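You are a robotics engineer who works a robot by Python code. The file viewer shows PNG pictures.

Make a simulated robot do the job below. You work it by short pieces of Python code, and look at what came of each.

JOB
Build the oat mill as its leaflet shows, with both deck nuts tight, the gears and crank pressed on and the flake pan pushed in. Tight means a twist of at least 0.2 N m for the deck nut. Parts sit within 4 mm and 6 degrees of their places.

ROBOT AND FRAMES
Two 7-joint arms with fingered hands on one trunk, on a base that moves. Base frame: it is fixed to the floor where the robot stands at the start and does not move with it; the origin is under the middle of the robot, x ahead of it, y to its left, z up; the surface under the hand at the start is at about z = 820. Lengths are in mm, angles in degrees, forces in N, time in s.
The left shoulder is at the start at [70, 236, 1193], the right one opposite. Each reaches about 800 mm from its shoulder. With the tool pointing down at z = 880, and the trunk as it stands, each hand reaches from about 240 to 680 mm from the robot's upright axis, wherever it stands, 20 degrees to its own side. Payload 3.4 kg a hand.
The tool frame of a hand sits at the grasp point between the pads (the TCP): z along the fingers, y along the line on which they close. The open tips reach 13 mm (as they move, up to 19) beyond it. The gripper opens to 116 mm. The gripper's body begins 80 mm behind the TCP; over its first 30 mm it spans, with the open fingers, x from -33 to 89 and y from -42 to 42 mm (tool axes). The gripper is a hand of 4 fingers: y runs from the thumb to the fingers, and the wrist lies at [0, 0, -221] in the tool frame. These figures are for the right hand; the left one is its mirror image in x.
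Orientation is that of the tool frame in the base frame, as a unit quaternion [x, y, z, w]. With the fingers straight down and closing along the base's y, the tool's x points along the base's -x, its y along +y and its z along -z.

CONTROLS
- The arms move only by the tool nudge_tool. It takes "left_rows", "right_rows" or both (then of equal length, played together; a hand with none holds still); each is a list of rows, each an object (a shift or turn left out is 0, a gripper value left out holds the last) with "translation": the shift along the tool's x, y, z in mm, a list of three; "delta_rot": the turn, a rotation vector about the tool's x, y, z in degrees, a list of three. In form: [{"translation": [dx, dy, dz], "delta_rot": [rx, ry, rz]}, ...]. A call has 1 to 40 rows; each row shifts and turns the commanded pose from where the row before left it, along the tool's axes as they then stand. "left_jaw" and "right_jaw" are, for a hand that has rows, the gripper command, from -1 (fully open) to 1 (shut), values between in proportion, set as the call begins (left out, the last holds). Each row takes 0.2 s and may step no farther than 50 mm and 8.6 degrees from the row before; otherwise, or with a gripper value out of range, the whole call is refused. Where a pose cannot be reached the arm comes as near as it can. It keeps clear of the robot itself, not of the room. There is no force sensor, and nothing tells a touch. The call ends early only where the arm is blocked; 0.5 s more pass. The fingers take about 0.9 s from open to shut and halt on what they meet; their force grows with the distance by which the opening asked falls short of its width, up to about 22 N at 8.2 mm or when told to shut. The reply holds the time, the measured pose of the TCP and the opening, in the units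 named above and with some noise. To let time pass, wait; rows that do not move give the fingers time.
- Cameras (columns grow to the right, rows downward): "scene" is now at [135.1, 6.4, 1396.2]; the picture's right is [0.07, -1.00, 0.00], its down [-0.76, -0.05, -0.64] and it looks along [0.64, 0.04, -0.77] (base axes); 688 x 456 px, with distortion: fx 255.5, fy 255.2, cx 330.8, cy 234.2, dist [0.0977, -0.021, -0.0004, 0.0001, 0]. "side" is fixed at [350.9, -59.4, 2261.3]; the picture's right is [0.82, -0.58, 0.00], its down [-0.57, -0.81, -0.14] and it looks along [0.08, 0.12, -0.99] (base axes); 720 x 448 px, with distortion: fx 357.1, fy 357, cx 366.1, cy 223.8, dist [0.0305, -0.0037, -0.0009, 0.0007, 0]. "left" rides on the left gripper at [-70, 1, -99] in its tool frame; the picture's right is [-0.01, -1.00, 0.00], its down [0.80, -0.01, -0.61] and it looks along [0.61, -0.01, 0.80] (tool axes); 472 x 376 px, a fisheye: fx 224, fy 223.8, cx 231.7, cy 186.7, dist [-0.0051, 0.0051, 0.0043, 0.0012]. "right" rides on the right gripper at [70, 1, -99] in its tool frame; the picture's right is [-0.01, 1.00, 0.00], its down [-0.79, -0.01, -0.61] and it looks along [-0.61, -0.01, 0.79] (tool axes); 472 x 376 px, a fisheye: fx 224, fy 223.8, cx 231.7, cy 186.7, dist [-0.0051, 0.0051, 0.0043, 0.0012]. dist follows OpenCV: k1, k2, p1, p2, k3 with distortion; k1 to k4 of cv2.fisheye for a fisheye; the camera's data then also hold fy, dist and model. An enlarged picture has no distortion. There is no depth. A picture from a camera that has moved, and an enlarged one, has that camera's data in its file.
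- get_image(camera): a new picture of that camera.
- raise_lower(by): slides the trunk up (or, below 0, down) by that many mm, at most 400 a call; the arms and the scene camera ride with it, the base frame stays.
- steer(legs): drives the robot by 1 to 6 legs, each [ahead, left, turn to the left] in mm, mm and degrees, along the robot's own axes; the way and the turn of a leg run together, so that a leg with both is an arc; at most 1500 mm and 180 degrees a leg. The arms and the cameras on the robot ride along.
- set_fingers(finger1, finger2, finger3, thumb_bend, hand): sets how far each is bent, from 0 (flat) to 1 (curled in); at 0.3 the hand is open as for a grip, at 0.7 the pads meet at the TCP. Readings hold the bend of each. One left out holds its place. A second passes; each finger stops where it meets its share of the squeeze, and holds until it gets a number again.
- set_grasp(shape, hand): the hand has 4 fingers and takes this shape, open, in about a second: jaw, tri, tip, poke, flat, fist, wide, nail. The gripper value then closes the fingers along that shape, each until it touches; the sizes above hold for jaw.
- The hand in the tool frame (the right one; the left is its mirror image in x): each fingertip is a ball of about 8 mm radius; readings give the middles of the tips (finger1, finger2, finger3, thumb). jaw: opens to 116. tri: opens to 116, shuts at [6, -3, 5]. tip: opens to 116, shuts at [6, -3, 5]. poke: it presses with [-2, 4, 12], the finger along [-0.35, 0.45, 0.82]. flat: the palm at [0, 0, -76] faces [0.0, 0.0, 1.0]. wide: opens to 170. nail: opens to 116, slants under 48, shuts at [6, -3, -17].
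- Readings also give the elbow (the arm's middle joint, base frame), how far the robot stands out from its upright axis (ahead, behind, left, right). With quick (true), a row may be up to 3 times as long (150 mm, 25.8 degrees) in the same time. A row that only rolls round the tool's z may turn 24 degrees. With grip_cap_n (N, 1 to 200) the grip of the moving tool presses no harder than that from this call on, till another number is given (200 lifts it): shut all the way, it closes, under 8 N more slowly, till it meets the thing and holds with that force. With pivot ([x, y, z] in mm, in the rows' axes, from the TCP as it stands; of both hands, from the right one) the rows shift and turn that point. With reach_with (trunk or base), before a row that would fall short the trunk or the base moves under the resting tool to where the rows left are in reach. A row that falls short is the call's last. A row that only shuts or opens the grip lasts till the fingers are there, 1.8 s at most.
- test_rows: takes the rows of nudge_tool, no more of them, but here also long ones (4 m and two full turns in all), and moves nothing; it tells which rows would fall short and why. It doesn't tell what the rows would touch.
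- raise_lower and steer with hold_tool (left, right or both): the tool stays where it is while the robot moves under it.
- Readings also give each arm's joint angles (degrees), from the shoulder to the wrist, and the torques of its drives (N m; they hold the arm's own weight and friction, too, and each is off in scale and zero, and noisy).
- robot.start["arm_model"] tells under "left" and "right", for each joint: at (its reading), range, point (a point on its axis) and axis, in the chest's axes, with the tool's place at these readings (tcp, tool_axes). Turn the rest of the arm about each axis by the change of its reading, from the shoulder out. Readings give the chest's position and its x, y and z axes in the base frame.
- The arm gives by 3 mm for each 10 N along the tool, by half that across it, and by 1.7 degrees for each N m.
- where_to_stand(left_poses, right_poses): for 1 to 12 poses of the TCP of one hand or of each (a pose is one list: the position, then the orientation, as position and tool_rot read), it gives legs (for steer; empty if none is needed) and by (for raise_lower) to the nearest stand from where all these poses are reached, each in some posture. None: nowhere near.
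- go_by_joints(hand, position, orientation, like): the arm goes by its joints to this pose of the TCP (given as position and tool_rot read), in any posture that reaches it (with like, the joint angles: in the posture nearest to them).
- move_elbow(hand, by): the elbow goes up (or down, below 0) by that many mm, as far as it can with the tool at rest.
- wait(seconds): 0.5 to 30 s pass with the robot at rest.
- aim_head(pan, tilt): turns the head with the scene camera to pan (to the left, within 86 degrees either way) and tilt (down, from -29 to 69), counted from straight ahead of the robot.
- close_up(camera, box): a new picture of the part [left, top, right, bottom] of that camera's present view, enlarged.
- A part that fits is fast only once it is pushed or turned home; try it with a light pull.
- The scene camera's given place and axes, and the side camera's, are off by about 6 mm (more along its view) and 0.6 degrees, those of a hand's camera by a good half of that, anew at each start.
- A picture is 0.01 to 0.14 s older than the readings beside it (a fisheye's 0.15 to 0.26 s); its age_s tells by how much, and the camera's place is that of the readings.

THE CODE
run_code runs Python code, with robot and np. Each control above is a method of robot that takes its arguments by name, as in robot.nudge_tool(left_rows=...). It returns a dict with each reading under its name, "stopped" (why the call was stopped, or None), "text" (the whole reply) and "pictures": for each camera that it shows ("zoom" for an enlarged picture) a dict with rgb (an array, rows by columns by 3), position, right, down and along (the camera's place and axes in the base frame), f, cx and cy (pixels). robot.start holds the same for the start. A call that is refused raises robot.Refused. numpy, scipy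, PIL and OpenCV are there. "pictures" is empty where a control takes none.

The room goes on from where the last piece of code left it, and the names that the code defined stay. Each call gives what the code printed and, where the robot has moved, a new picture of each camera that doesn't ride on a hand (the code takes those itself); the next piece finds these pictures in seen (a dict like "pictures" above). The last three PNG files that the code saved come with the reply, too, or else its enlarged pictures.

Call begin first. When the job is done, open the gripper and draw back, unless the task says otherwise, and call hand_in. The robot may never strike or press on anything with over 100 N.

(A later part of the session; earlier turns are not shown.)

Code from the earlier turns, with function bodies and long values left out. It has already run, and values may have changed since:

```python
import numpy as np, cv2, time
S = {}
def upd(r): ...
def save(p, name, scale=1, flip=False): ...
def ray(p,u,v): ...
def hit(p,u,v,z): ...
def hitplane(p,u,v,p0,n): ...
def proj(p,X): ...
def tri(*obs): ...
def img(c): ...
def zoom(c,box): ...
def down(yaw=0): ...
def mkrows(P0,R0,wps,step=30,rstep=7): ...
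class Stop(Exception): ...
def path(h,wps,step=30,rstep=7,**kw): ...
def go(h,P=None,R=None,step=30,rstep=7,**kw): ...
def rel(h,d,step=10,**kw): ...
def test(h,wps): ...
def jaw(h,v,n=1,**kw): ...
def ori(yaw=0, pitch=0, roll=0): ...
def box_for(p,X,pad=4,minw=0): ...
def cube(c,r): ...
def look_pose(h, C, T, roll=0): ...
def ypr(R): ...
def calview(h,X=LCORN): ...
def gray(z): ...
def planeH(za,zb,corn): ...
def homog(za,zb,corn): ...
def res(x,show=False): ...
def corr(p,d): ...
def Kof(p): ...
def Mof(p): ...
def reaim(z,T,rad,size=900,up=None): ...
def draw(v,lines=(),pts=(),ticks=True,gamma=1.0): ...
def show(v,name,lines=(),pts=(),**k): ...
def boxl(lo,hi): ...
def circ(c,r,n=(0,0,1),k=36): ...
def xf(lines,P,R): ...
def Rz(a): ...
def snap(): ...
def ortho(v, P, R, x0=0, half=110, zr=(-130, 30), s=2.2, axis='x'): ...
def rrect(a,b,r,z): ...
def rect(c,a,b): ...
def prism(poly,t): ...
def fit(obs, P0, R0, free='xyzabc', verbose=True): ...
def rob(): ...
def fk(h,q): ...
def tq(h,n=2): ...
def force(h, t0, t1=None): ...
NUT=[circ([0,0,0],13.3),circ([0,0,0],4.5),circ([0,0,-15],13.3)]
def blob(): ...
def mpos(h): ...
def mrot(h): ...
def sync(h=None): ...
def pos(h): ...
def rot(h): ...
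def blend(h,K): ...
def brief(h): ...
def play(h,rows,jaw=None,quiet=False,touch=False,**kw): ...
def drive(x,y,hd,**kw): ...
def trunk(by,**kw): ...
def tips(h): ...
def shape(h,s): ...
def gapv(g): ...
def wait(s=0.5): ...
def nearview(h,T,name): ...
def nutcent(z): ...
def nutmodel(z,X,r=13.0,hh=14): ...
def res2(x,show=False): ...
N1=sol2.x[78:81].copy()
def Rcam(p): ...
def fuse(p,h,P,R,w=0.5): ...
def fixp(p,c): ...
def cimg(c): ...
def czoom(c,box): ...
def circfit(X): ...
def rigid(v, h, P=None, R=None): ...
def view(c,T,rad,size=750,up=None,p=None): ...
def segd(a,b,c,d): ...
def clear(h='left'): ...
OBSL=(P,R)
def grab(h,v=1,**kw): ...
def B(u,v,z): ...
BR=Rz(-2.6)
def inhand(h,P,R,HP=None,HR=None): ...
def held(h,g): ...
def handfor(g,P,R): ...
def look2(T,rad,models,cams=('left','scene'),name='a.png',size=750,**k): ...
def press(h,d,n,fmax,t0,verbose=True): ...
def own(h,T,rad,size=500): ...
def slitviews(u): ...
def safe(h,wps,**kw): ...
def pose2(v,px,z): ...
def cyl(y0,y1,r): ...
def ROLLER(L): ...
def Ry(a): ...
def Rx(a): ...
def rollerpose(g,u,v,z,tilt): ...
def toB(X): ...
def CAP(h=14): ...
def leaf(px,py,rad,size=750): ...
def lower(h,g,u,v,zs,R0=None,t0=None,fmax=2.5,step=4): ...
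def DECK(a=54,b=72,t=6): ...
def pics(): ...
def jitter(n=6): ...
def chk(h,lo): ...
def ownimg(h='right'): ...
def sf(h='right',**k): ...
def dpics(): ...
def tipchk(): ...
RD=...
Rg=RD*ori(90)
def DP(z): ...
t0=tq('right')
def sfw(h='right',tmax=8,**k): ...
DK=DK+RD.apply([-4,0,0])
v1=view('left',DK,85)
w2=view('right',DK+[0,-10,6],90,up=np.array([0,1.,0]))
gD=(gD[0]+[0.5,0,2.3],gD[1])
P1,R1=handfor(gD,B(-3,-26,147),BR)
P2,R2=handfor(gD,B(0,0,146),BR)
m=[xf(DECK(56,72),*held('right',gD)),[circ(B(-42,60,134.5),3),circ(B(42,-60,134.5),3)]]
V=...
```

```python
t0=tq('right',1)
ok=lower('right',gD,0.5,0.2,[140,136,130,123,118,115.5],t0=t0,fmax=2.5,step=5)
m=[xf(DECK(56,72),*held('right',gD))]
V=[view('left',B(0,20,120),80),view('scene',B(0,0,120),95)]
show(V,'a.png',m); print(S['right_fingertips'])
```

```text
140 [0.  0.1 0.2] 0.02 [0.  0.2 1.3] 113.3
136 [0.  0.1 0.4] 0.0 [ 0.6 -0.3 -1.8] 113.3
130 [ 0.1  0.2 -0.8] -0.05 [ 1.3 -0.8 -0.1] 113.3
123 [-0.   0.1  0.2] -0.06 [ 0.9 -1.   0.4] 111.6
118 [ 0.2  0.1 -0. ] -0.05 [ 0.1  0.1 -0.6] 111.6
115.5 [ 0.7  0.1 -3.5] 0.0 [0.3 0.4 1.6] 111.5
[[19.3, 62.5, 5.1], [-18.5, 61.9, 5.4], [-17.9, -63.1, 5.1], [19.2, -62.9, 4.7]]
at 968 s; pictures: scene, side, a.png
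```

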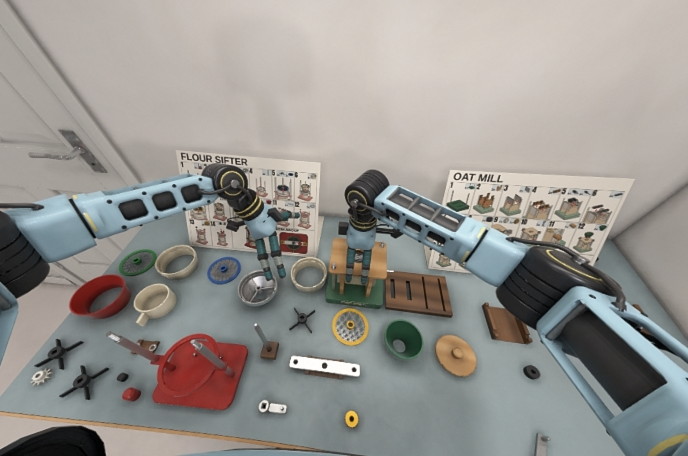

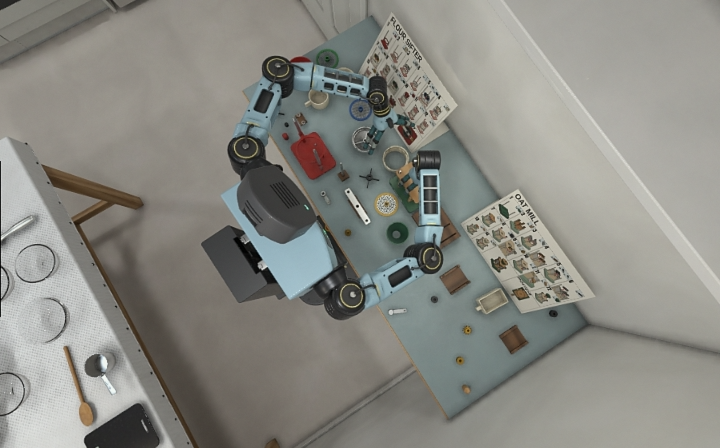

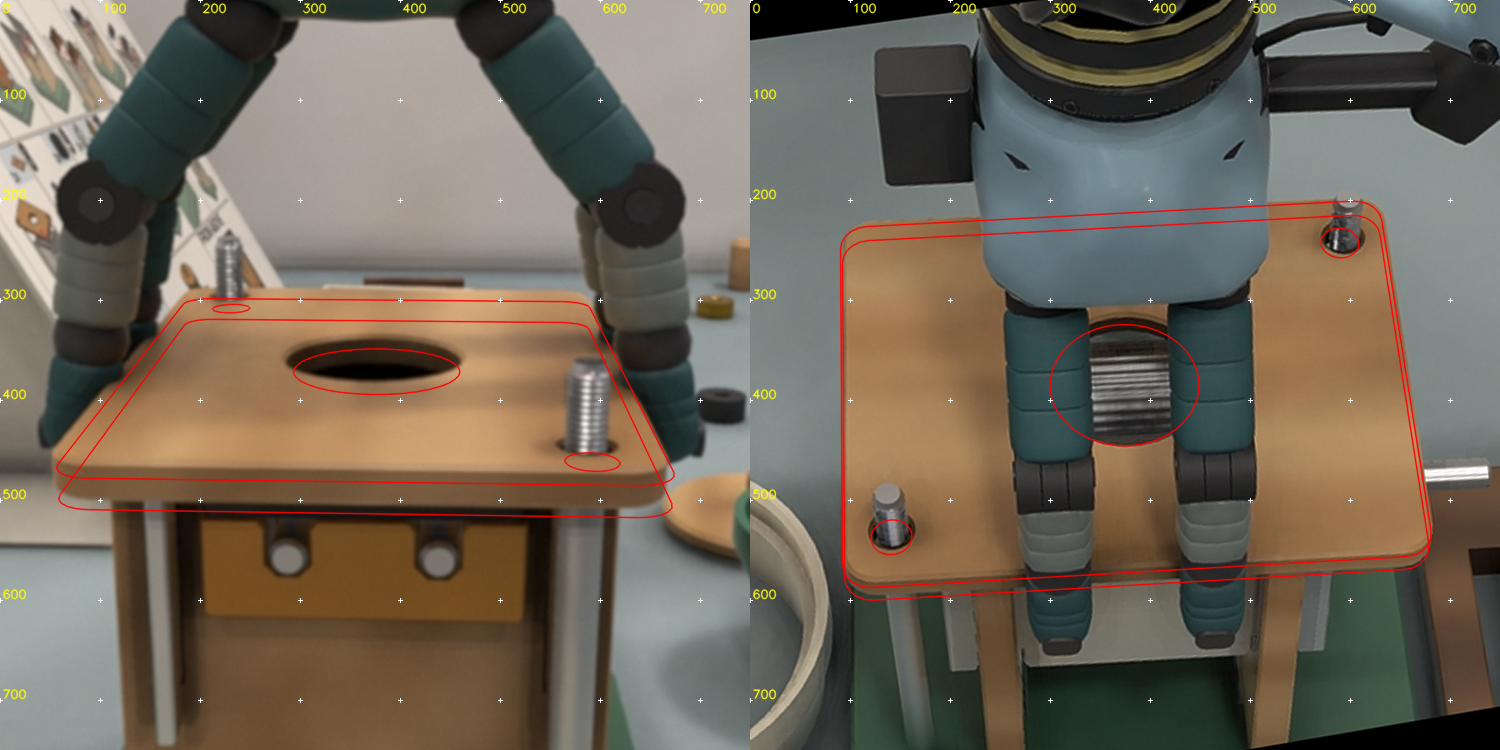

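```python
go('right',pos('right')+[0,0,1],touch=True,quiet=True)
sfw(finger1=0.23,finger2=0.23,finger3=0.23,thumb_bend=0.23)
t=np.array(S['right_fingertips']); assert np.abs(t[:,1]).min()>69
go('right',pos('right')+[0,0,12],step=4,quiet=True); go('right',pos('right')+[0,0,55],step=15,quiet=True)
shape('right','jaw')
safe('right',[([640,-60,1040],None)],quiet=True)
m=[xf(DECK(56,72),B(0.3,0,116.8),BR)]
V=[view('left',B(0,20,100),85),view('scene',B(0,0,100),100),view('right',B(0,-40,95),85)]
show(V[:2],'a.png',m); show(V[2],'b.png')
```

```text
{'finger1': 0.23, 'finger2': 0.23, 'finger3': 0.23, 'thumb_bend': 0.23} -> [[19.1, 72.3, 2.7], [-18.8, 72.2, 1.3], [-18.5, -72.2, 1.2], [18.5, -73.4, 2.6]] [0.23, 0.23, 0.23, 0.21]
at 977 s; pictures: scene, side, a.png, b.png
```

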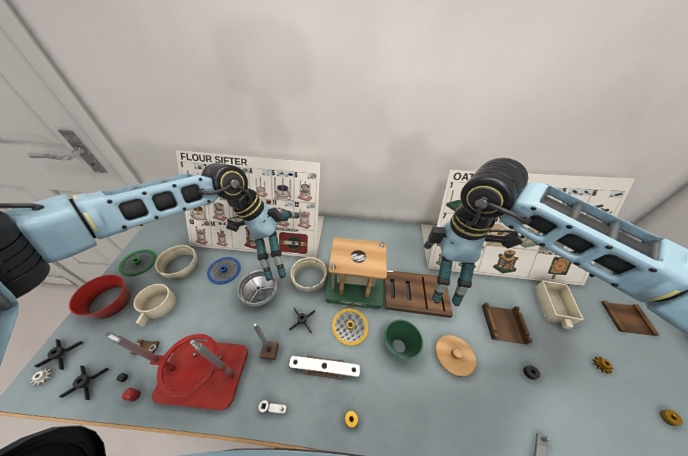

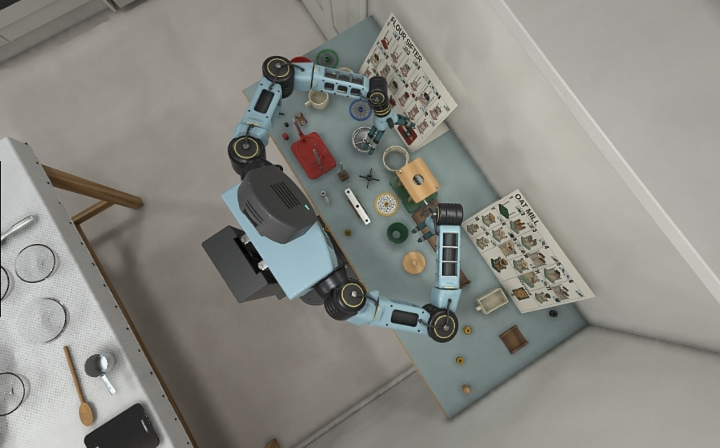

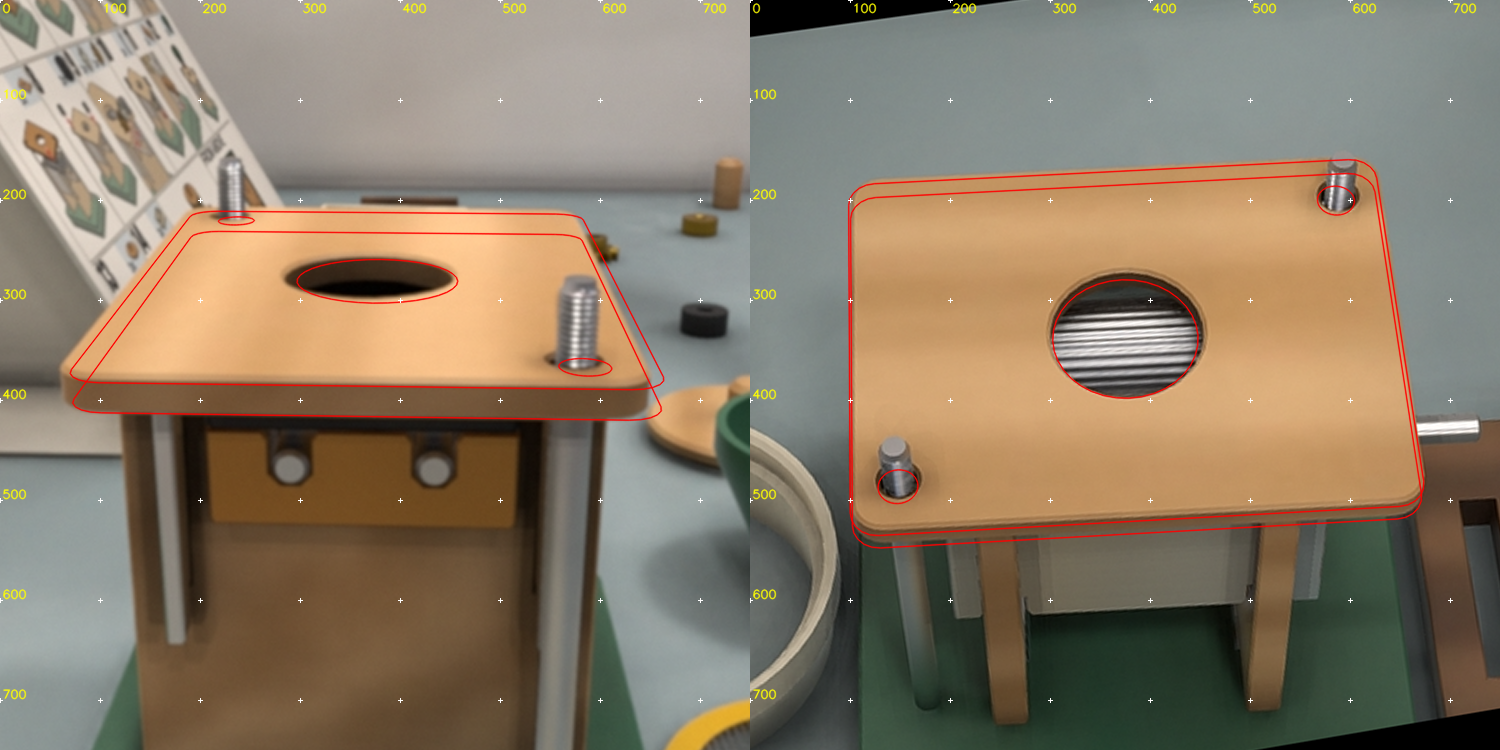

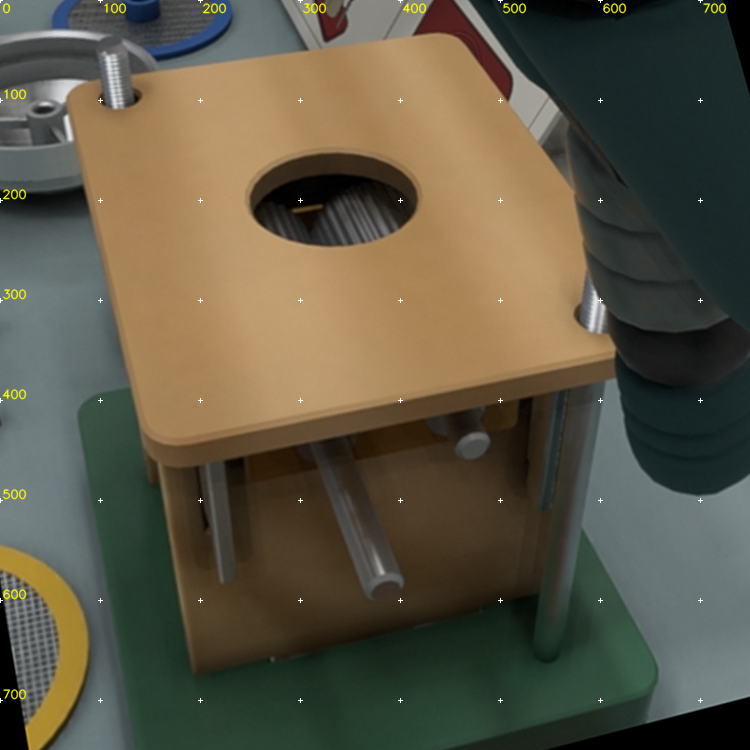

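```python
MD=xf(DECK(56,72),B(1.3,0,117),BR)
print(N1,[len(x) for x in NUT], NUT[0][:2])
N1=np.array([518.9,-298.4,820.])
def NUTM(): return [circ([0,0,0],13.2),circ([0,0,14.5],13.2),circ([0,0,14.5],4.5)]
Rn=ori(150)
def over(N,R,z): return np.array([N[0],N[1],z])-R.apply([19,0,0])
safe('right',[([560,-250,1000],Rn),(over(N1,Rn,880),Rn)],jaw=gapv(42),grip_cap_n=200); wait(0.5)
V=[view('right',N1+[0,0,10],35),view('scene',N1+[0,0,10],35)]
show(V,'a.png',[xf(NUTM(),N1,Rz(0))],gamma=0.6)
```

```text
[ 518.9 -298.4  834.2] [37, 37, 37] [[-11.4   6.8   0. ]
 [-12.4   4.8   0. ]]
right p=[ 503.9 -289.6  879.7] meas-p=[ 0.2 -0.1 -0. ] ypr=[150.1   0.1  -0.2] dR=[ 0. -0.  0.] gap=42.1 j=[35, 93, -77, 112, -106, 50, -35] elbow=[279, -361, 1301]
at 982 s; pictures: scene, side, a.png
```

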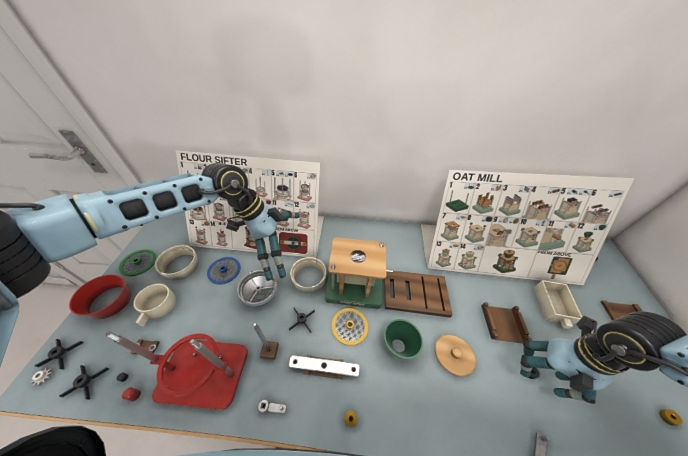

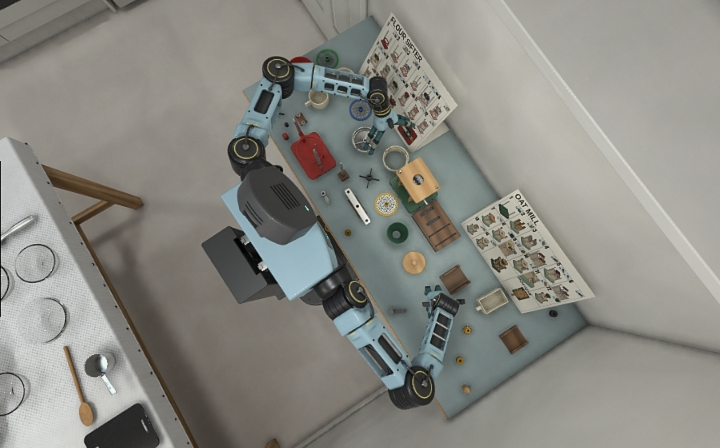

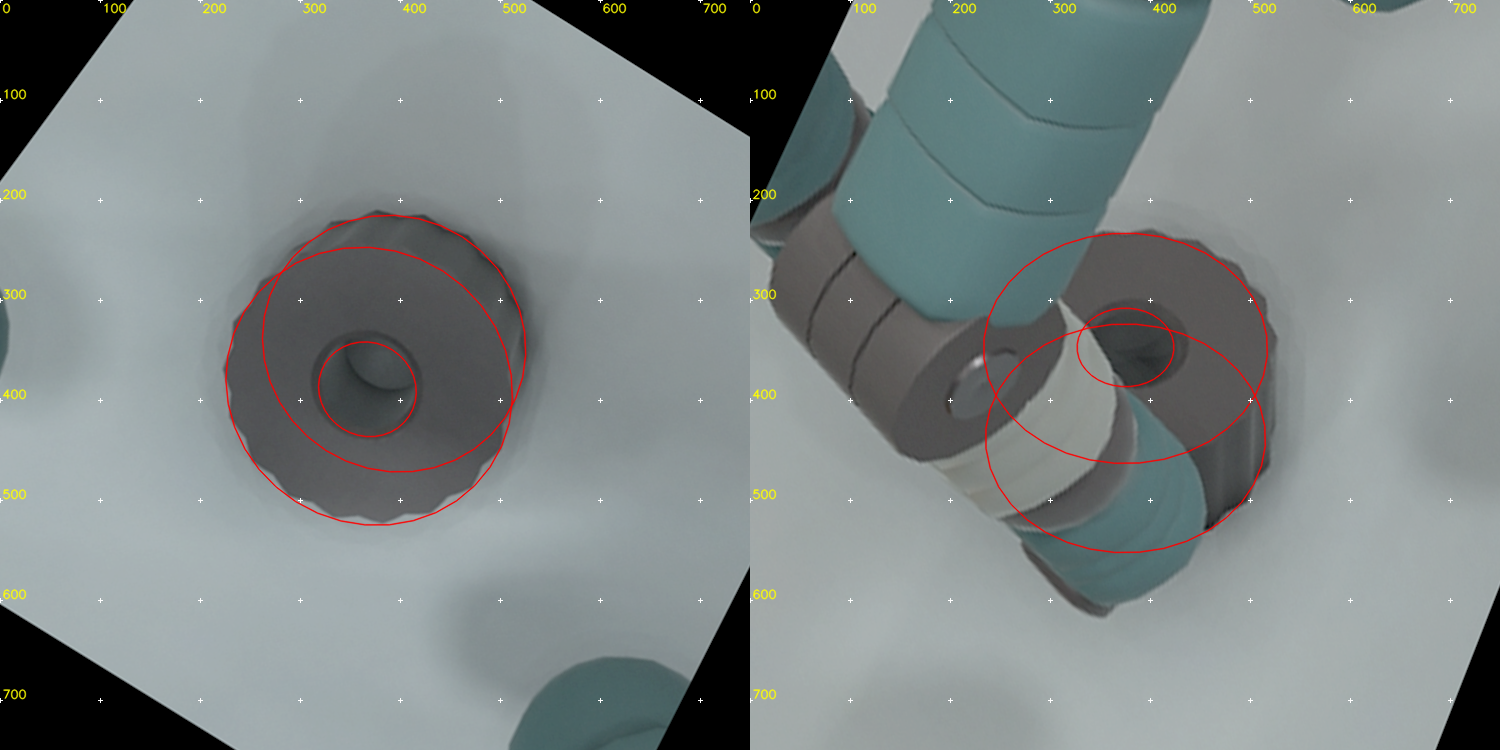

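```python
N1=np.array([519.2,-298.6,820.])
go('right',over(N1,Rn,850),Rn,step=10,quiet=True); t0=tq('right',1)
go('right',over(N1,Rn,838),Rn,step=6,quiet=True)
go('right',over(N1,Rn,835),Rn,step=3); print(force('right',t0,tq('right',1)))
grab('right',grip_cap_n=12); print(force('right',t0))
gN=inhand('right',N1,Rz(0)); print(gN[0])
w1=own('right',[19,0,5],30,500)
go('right',pos('right')+[0,0,16],step=4,quiet=True)
w2=own('right',[19,0,5],30,500); sv=view('scene',held('right',gN)[0]+[0,0,7],35,500)
print(S['right_fingertips'])
save(np.hstack([draw(w1,[xf(NUTM(),*gN)],gamma=0.6),draw(w2,[xf(NUTM(),*gN)],gamma=0.6),draw(sv,[xf(NUTM(),*held('right',gN))],gamma=0.6)]),'a.png')
```

```text
right p=[ 502.6 -289.2  835. ] meas-p=[-0.2 -0.1  0.1] ypr=[150.  -0.   0.] dR=[ 0.   0.1 -0. ] gap=42.1 j=[32, 87, -79, 105, -109, 46, -34] elbow=[298, -357, 1275]
(array([-0.2,  0.4, -1.9]), 0.0)
gap 16.0 [[19.4, 17.9, 4.2], [-18.7, 7.2, 4.5], [-18.0, -3.1, 4.6], [18.8, -18.9, 3.3]] meas-p [-0.4  0.2 -0.2]
(array([0. , 0.1, 0. ]), -0.04)
[19.1 -0.1 15. ]
[[19.4, 17.9, 4.2], [-18.7, 7.2, 4.5], [-18.0, -3.1, 4.6], [18.8, -18.9, 3.3]]
at 989 s; pictures: scene, side, a.png
```

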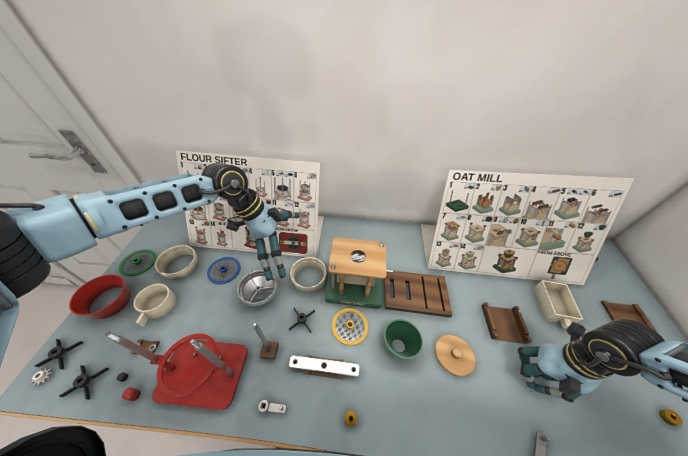

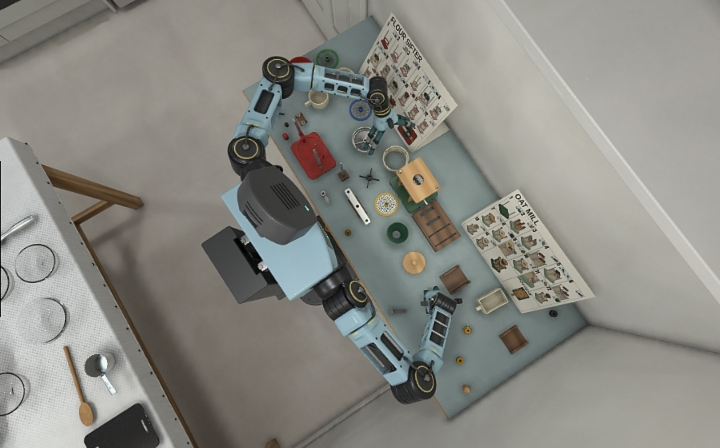

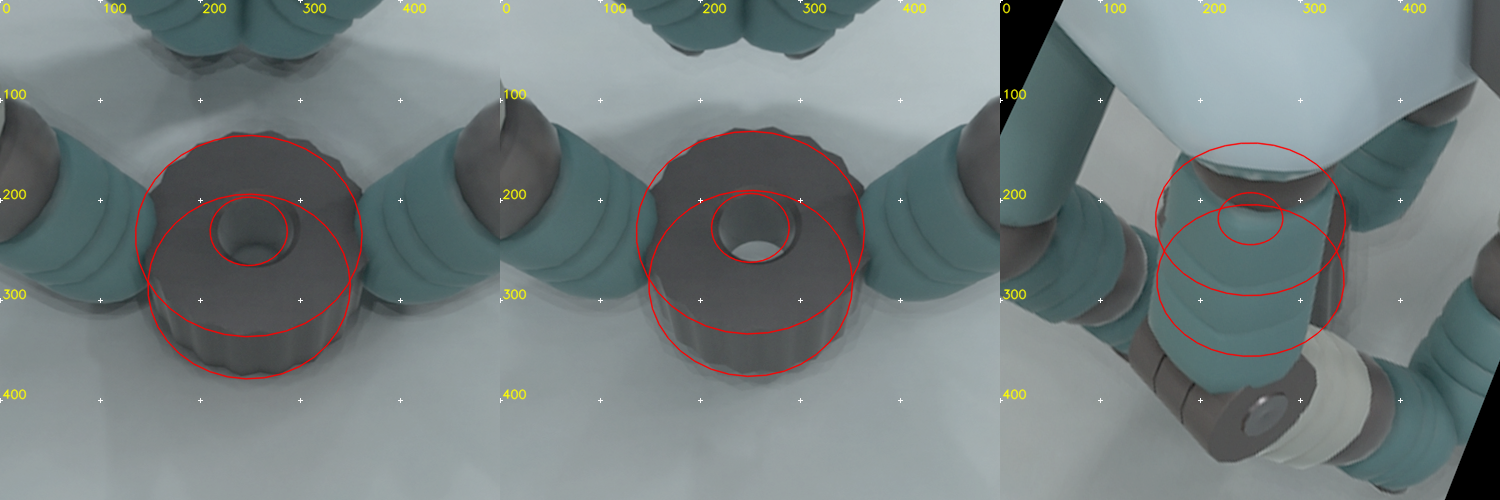

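```python
gN=(np.array([19.0,-0.6,14.8]),gN[1])
def nutchk(h='right'):
    t=np.array(S[h+'_fingertips']); d=t[0,1]-t[3,1]
    if d<30: raise Stop('nut lost %s'%t)
    return round(d,1)
RODA=B(-41.2,60,0)
def npose(rod,zb,yaw,g=None):
    g=gN if g is None else g; R=ori(yaw); return np.array([rod[0],rod[1],850+zb])-R.apply(g[0]),R
safe('left',[(OBSL[0]+[-25,45,10],OBSL[1])],quiet=True); clear()
safe('right',[(pos('right')+[0,0,60],None),([560,-150,980],ori(177.4))],step=20,quiet=True); print(nutchk())
safe('right',[([620,0,1035],None),npose(RODA,165,177.4)],step=20,quiet=True); print(nutchk())
safe('right',[npose(RODA,140,177.4)],step=8); print(nutchk()); wait(0.5)
m=[xf(NUTM(),*held('right',gN)),[circ(RODA+[0,0,134.5],3),circ(RODA+[0,0,117],4)]]
T=RODA+[0,0,136]
V=[view('left',T,28),view('scene',T,28),view('right',T,28,up=np.array([1.,0,0]))]
show(V[:2],'a.png',m,gamma=0.7); show(V[2],'b.png',m,gamma=0.7)
```

```text
36.8
36.8
right p=[ 655.2  172.4 1005.3] meas-p=[0.5 0.5 0.6] ypr=[177.4   0.1  -0. ] dR=[-0.  -0.1 -0. ] gap=15.0 j=[66, 10, -75, 84, -116, 97, -18] elbow=[522, -101, 1203]
36.8
at 999 s; pictures: scene, side, a.png, b.png
```

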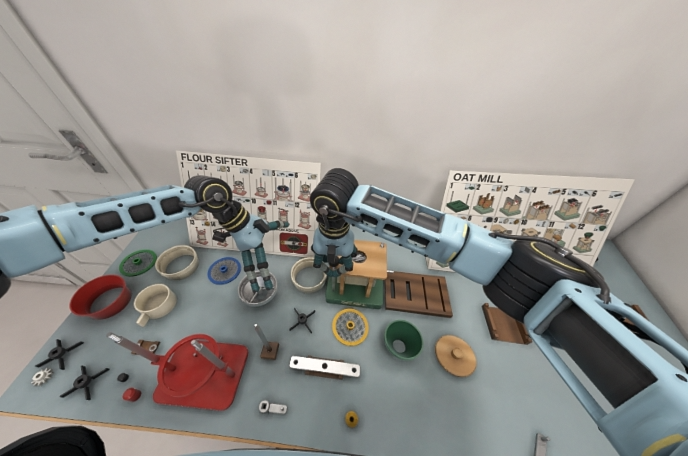

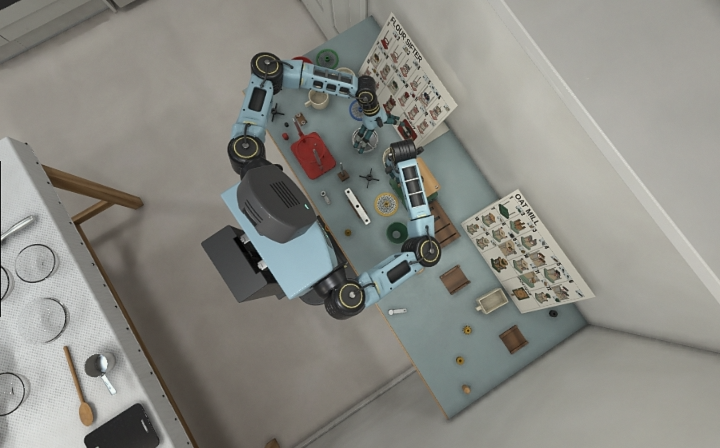

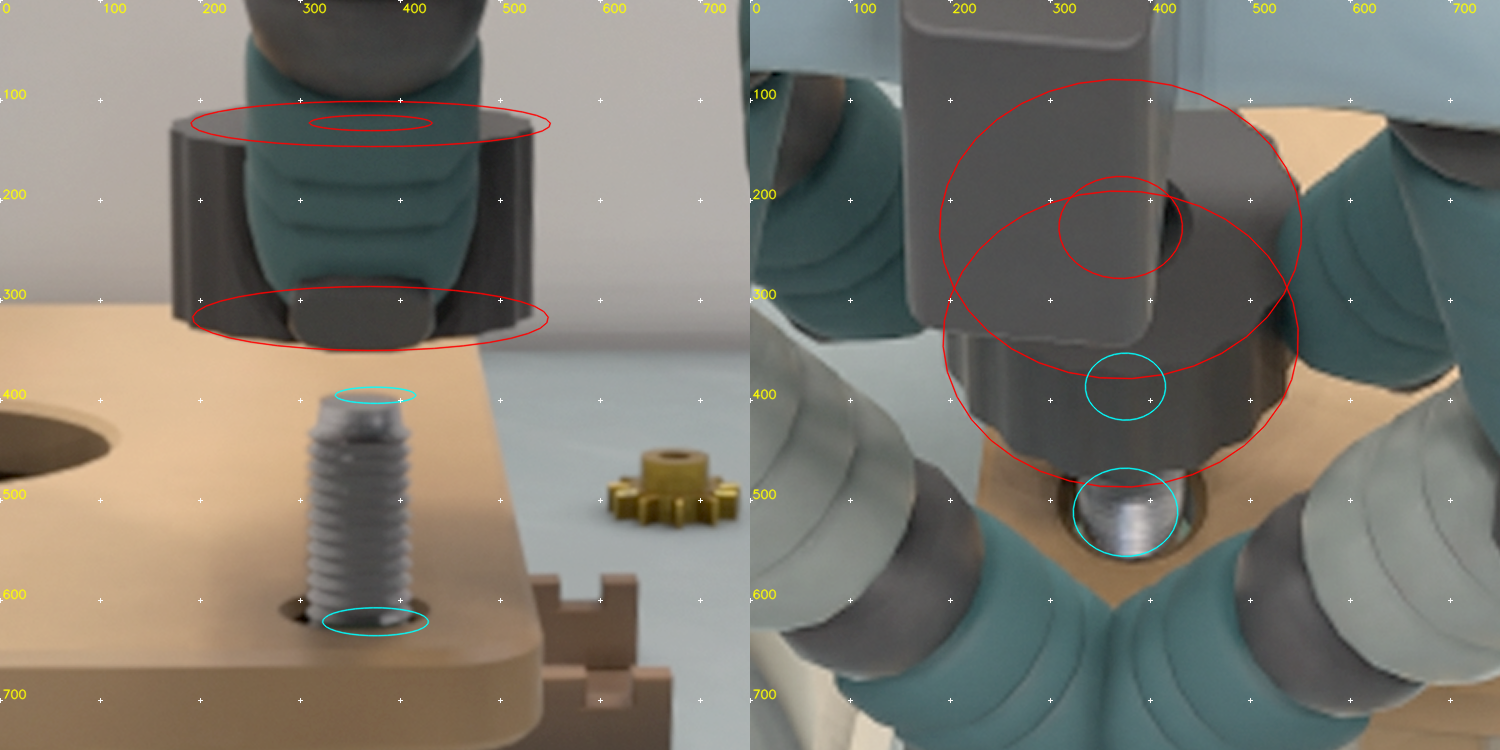

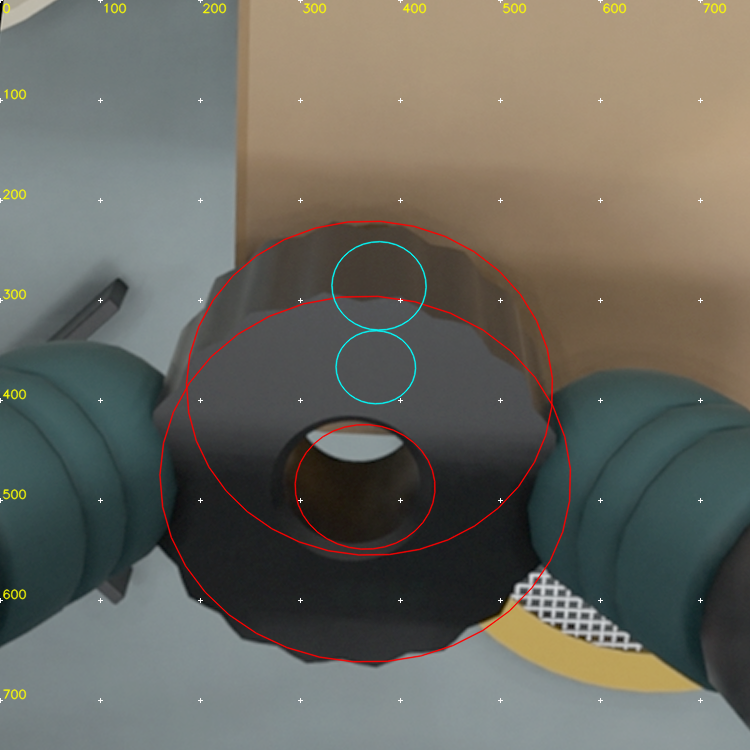

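```python
Pn,Rn_=held('right',gN); 
RODA=B(-40.9,59.7,0)
gN=inhand('right',RODA+BR.apply([0.6,1.3,0])+[0,0,Pn[2]-850],Rn_); print(gN[0])
go('right',*npose(RODA,143,177.4),step=4,quiet=True); go('right',*npose(RODA,138,177.4),step=4,quiet=True); t0=tq('right')
for z in (135,133,131.5,130,128.5,127):
    go('right',*npose(RODA,z,177.4),step=3,touch=True,quiet=True); F,tw=force('right',t0,tq('right',1)); print(z,F,tw,mpos('right')-pos('right'))
    if F[2]<-2.5: break
m=[xf(NUTM(),*held('right',gN))]
T=RODA+[0,0,132]
V=[view('left',T,28),view('right',T,28,up=np.array([1.,0,0]))]
show(V[:2],'a.png',m,gamma=0.7)
```

```text
[19.5 -1.2 14.8]
135 [0.  0.2 0.8] 0.02 [-0.3 -1.  -0.3]
133 [0.  0.2 0.1] -0.06 [ 1.7 -1.6 -0.6]
131.5 [-0.3 -0.7 -1.2] 0.03 [-0.6 -0.8  1.4]
130 [-0.4 -2.7 -2.9] 0.04 [-1.6 -0.4  2.4]
at 1007 s; pictures: scene, side, a.png
```

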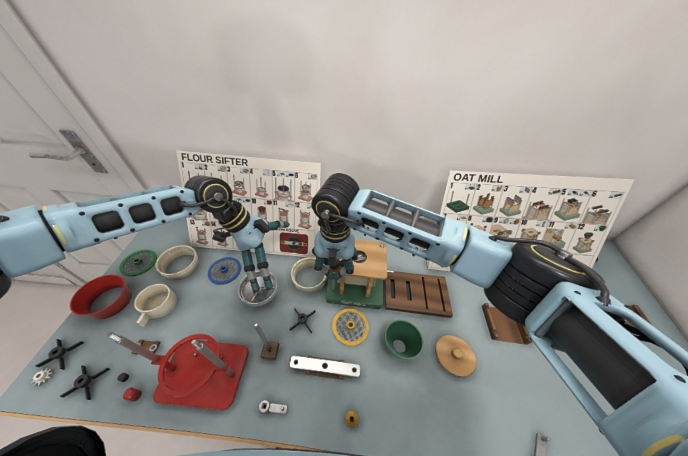

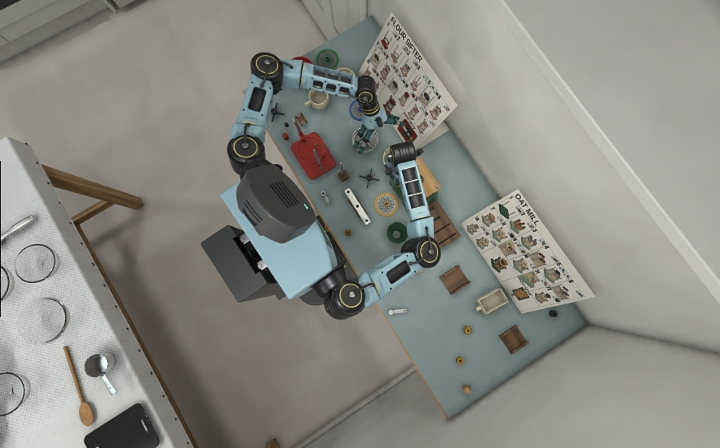

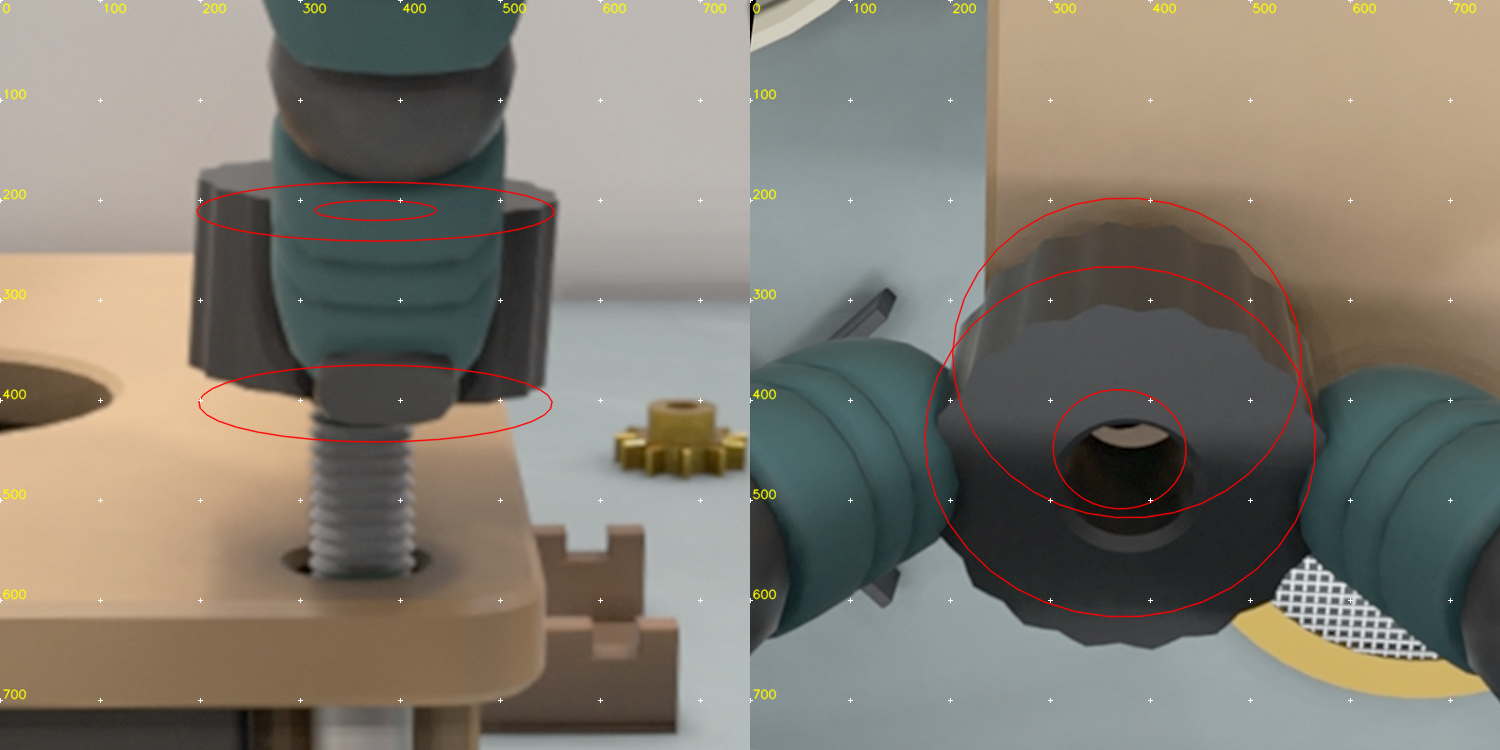

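```python
gN=(np.array([19.0,-0.6,14.8]),gN[1]); 
go('right',*npose(RODA,133.5,177.4),step=3,touch=True,quiet=True)
go('right',*npose(RODA,130.7,177.4),step=3,touch=True,quiet=True); print(force('right',t0,tq('right',1)))
def arc(rod,z0,z1,y0,y1,dstep=8.4,**kw):
    n=int(np.ceil(abs(y1-y0)/dstep)); wps=[npose(rod,z0+(z1-z0)*i/n,y0+(y1-y0)*i/n) for i in range(1,n+1)]
    return path('right',wps,step=50,rstep=8.6,touch=True,quiet=True,**kw)
A=[]
yaw=177.4; zb=130.7
for k in range(3):
    arc(RODA,zb,zb-0.2,yaw,yaw-58); yaw-=58; zb-=0.2
    t1=tq('right',1); print(round(yaw),force('right',t0,t1),mpos('right')-pos('right'),nutchk(),np.round(S['right_joint angles'][6]))
    A.append(draw(view('left',RODA+[0,0,130],26,500),gamma=0.7))
save(np.hstack(A),'a.png')
```

```text
(array([-0.1, -0.4,  0.4]), 0.03)
119 (array([ 0.1, -0.6,  1. ]), 0.03) [ 0.6 -0.5  1.2] 37.0 36.0
61 (array([-0.7, -0.3, -0.2]), -0.04) [-0.2 -0.2  0.1] 37.0 88.0
3 (array([-1.8, -1.7,  0.5]), -0.04) [-0.8  0.1  0.1] 37.0 142.0
at 1016 s; pictures: scene, side, a.png
```

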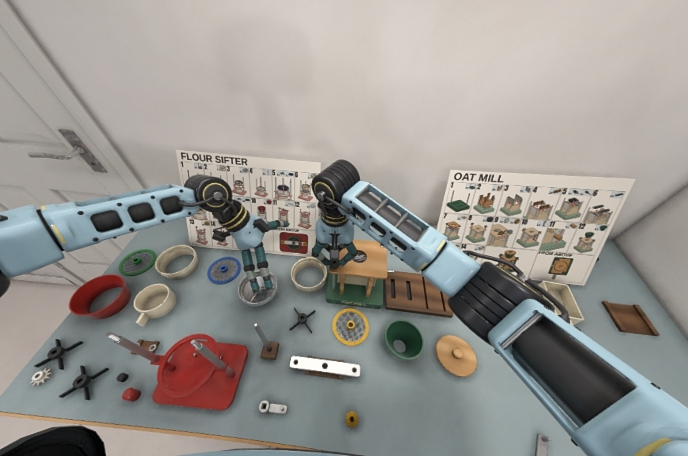

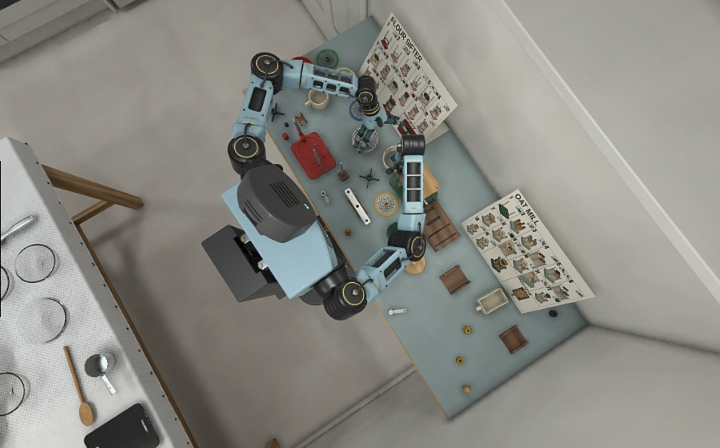

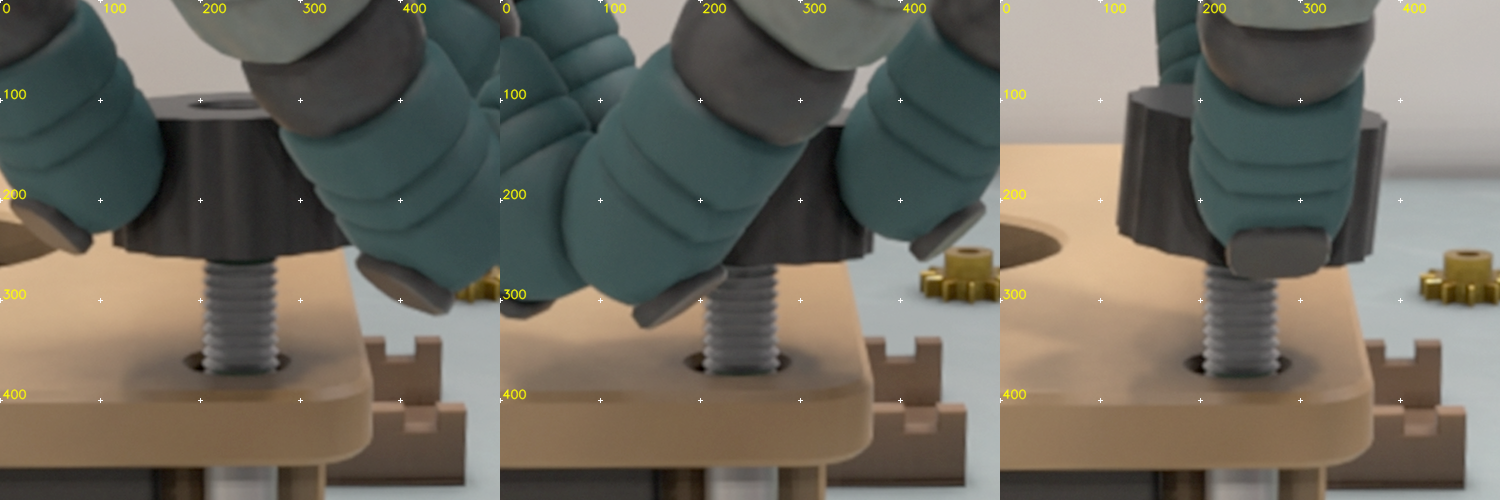

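```python
A=[]
p0=pos('right')+[1.0,0.7,0]
for dz in (0,-1.2,1.5,3):
    go('right',p0+[0,0,dz],step=3,touch=True,quiet=True); print(dz,force('right',t0,tq('right',1)),mpos('right')-pos('right'))
    A.append(draw(view('left',RODA+[0,0,130],26,375),gamma=0.7))
go('right',p0,step=3,touch=True,quiet=True)
save(np.hstack(A),'a.png')
show([view('scene',RODA+[0,0,132],28),view('right',RODA+[0,0,132],28)],'b.png',gamma=0.7)
```

```text
0 (array([-0.5,  0.3, -0.1]), 0.01) [-0.3 -0.8  0.4]
-1.2 (array([-0.4,  0.3, -0.2]), -0.01) [-1.7 -0.1  0.3]
1.5 (array([-0.3, -0.7,  0.1]), -0.0) [-2.2 -1.4  0.5]
3 (array([-0.4,  0.5,  0.4]), 0.02) [-0.2 -1.5  0.5]
at 1021 s; pictures: scene, side, a.png, b.png
```

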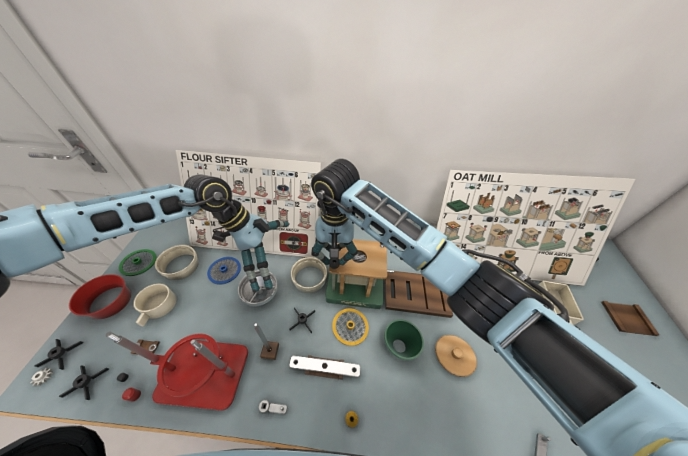

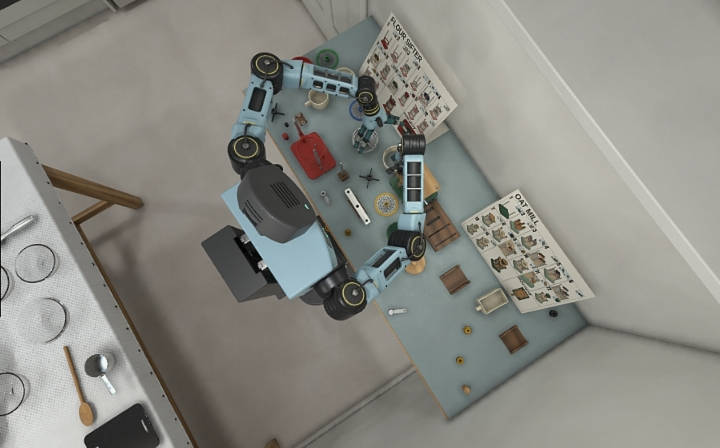

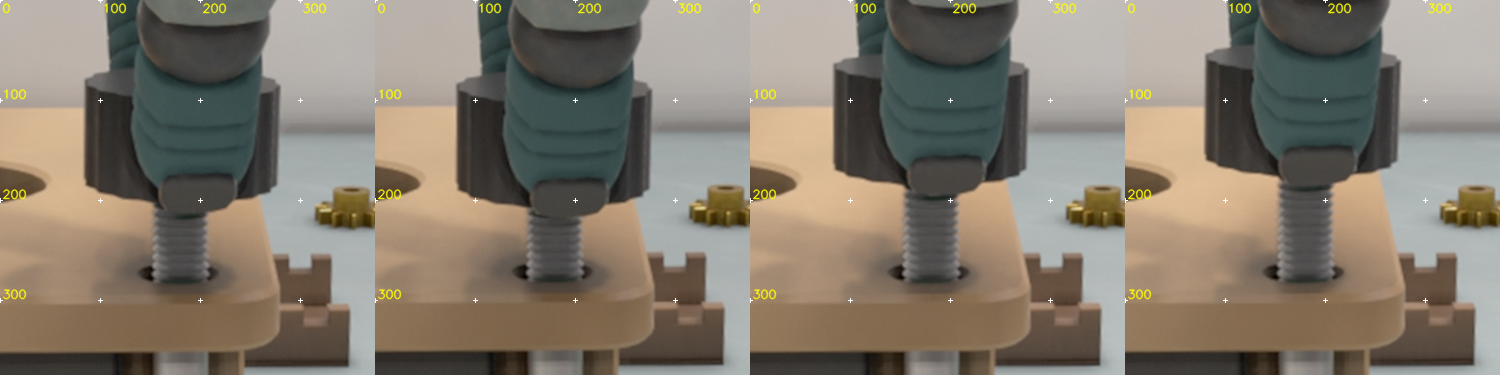

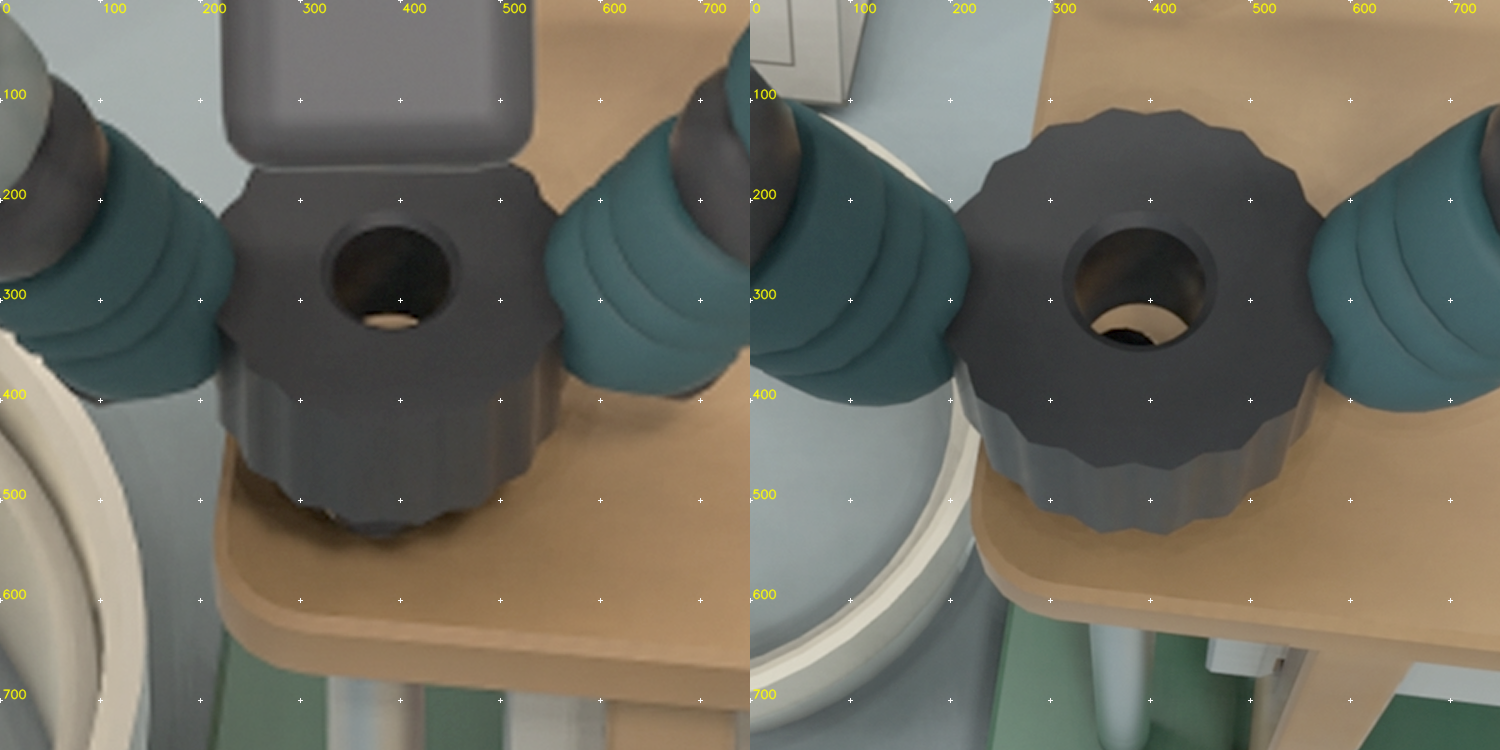

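```python
A=[]
for dz in (-2,-3.5,-5,-6.5,-8,-9.5,-11):
    go('right',p0+[0.3,0,dz],step=3,touch=True,quiet=True); F,tw=force('right',t0,tq('right',1)); print(dz,F,tw,mpos('right')-pos('right'))
    if F[2]<-3: break
print(pos('right')[2]-850-14.8)
show([view('left',RODA+[0,0,128],26),view('right',RODA+[0,0,130],28)],'b.png',gamma=0.7)
```

```text
-2 [-0.5 -0.3  0.7] -0.03 [-1.5 -1.1  0.6]
-3.5 [-0.3  0.1 -0.1] -0.0 [-0.6 -0.2  0.2]
-5 [-0.5  0.4 -0.9] 0.01 [-1.  -0.2  0.8]
-6.5 [-0.2 -0.  -0.7] -0.01 [-1.3 -0.6  0.9]
-8 [ 0.1 -0.6  1.8] -0.0 [-1.  -0.6  0.1]
-9.5 [ 0.4 -2.2 -0.3] -0.01 [-0.9 -0.8  1.2]
-11 [ 0.2 -0.4 -3.5] -0.01 [-0.6 -0.7  3. ]
119.09999999999998
at 1029 s; pictures: scene, side, b.png
```

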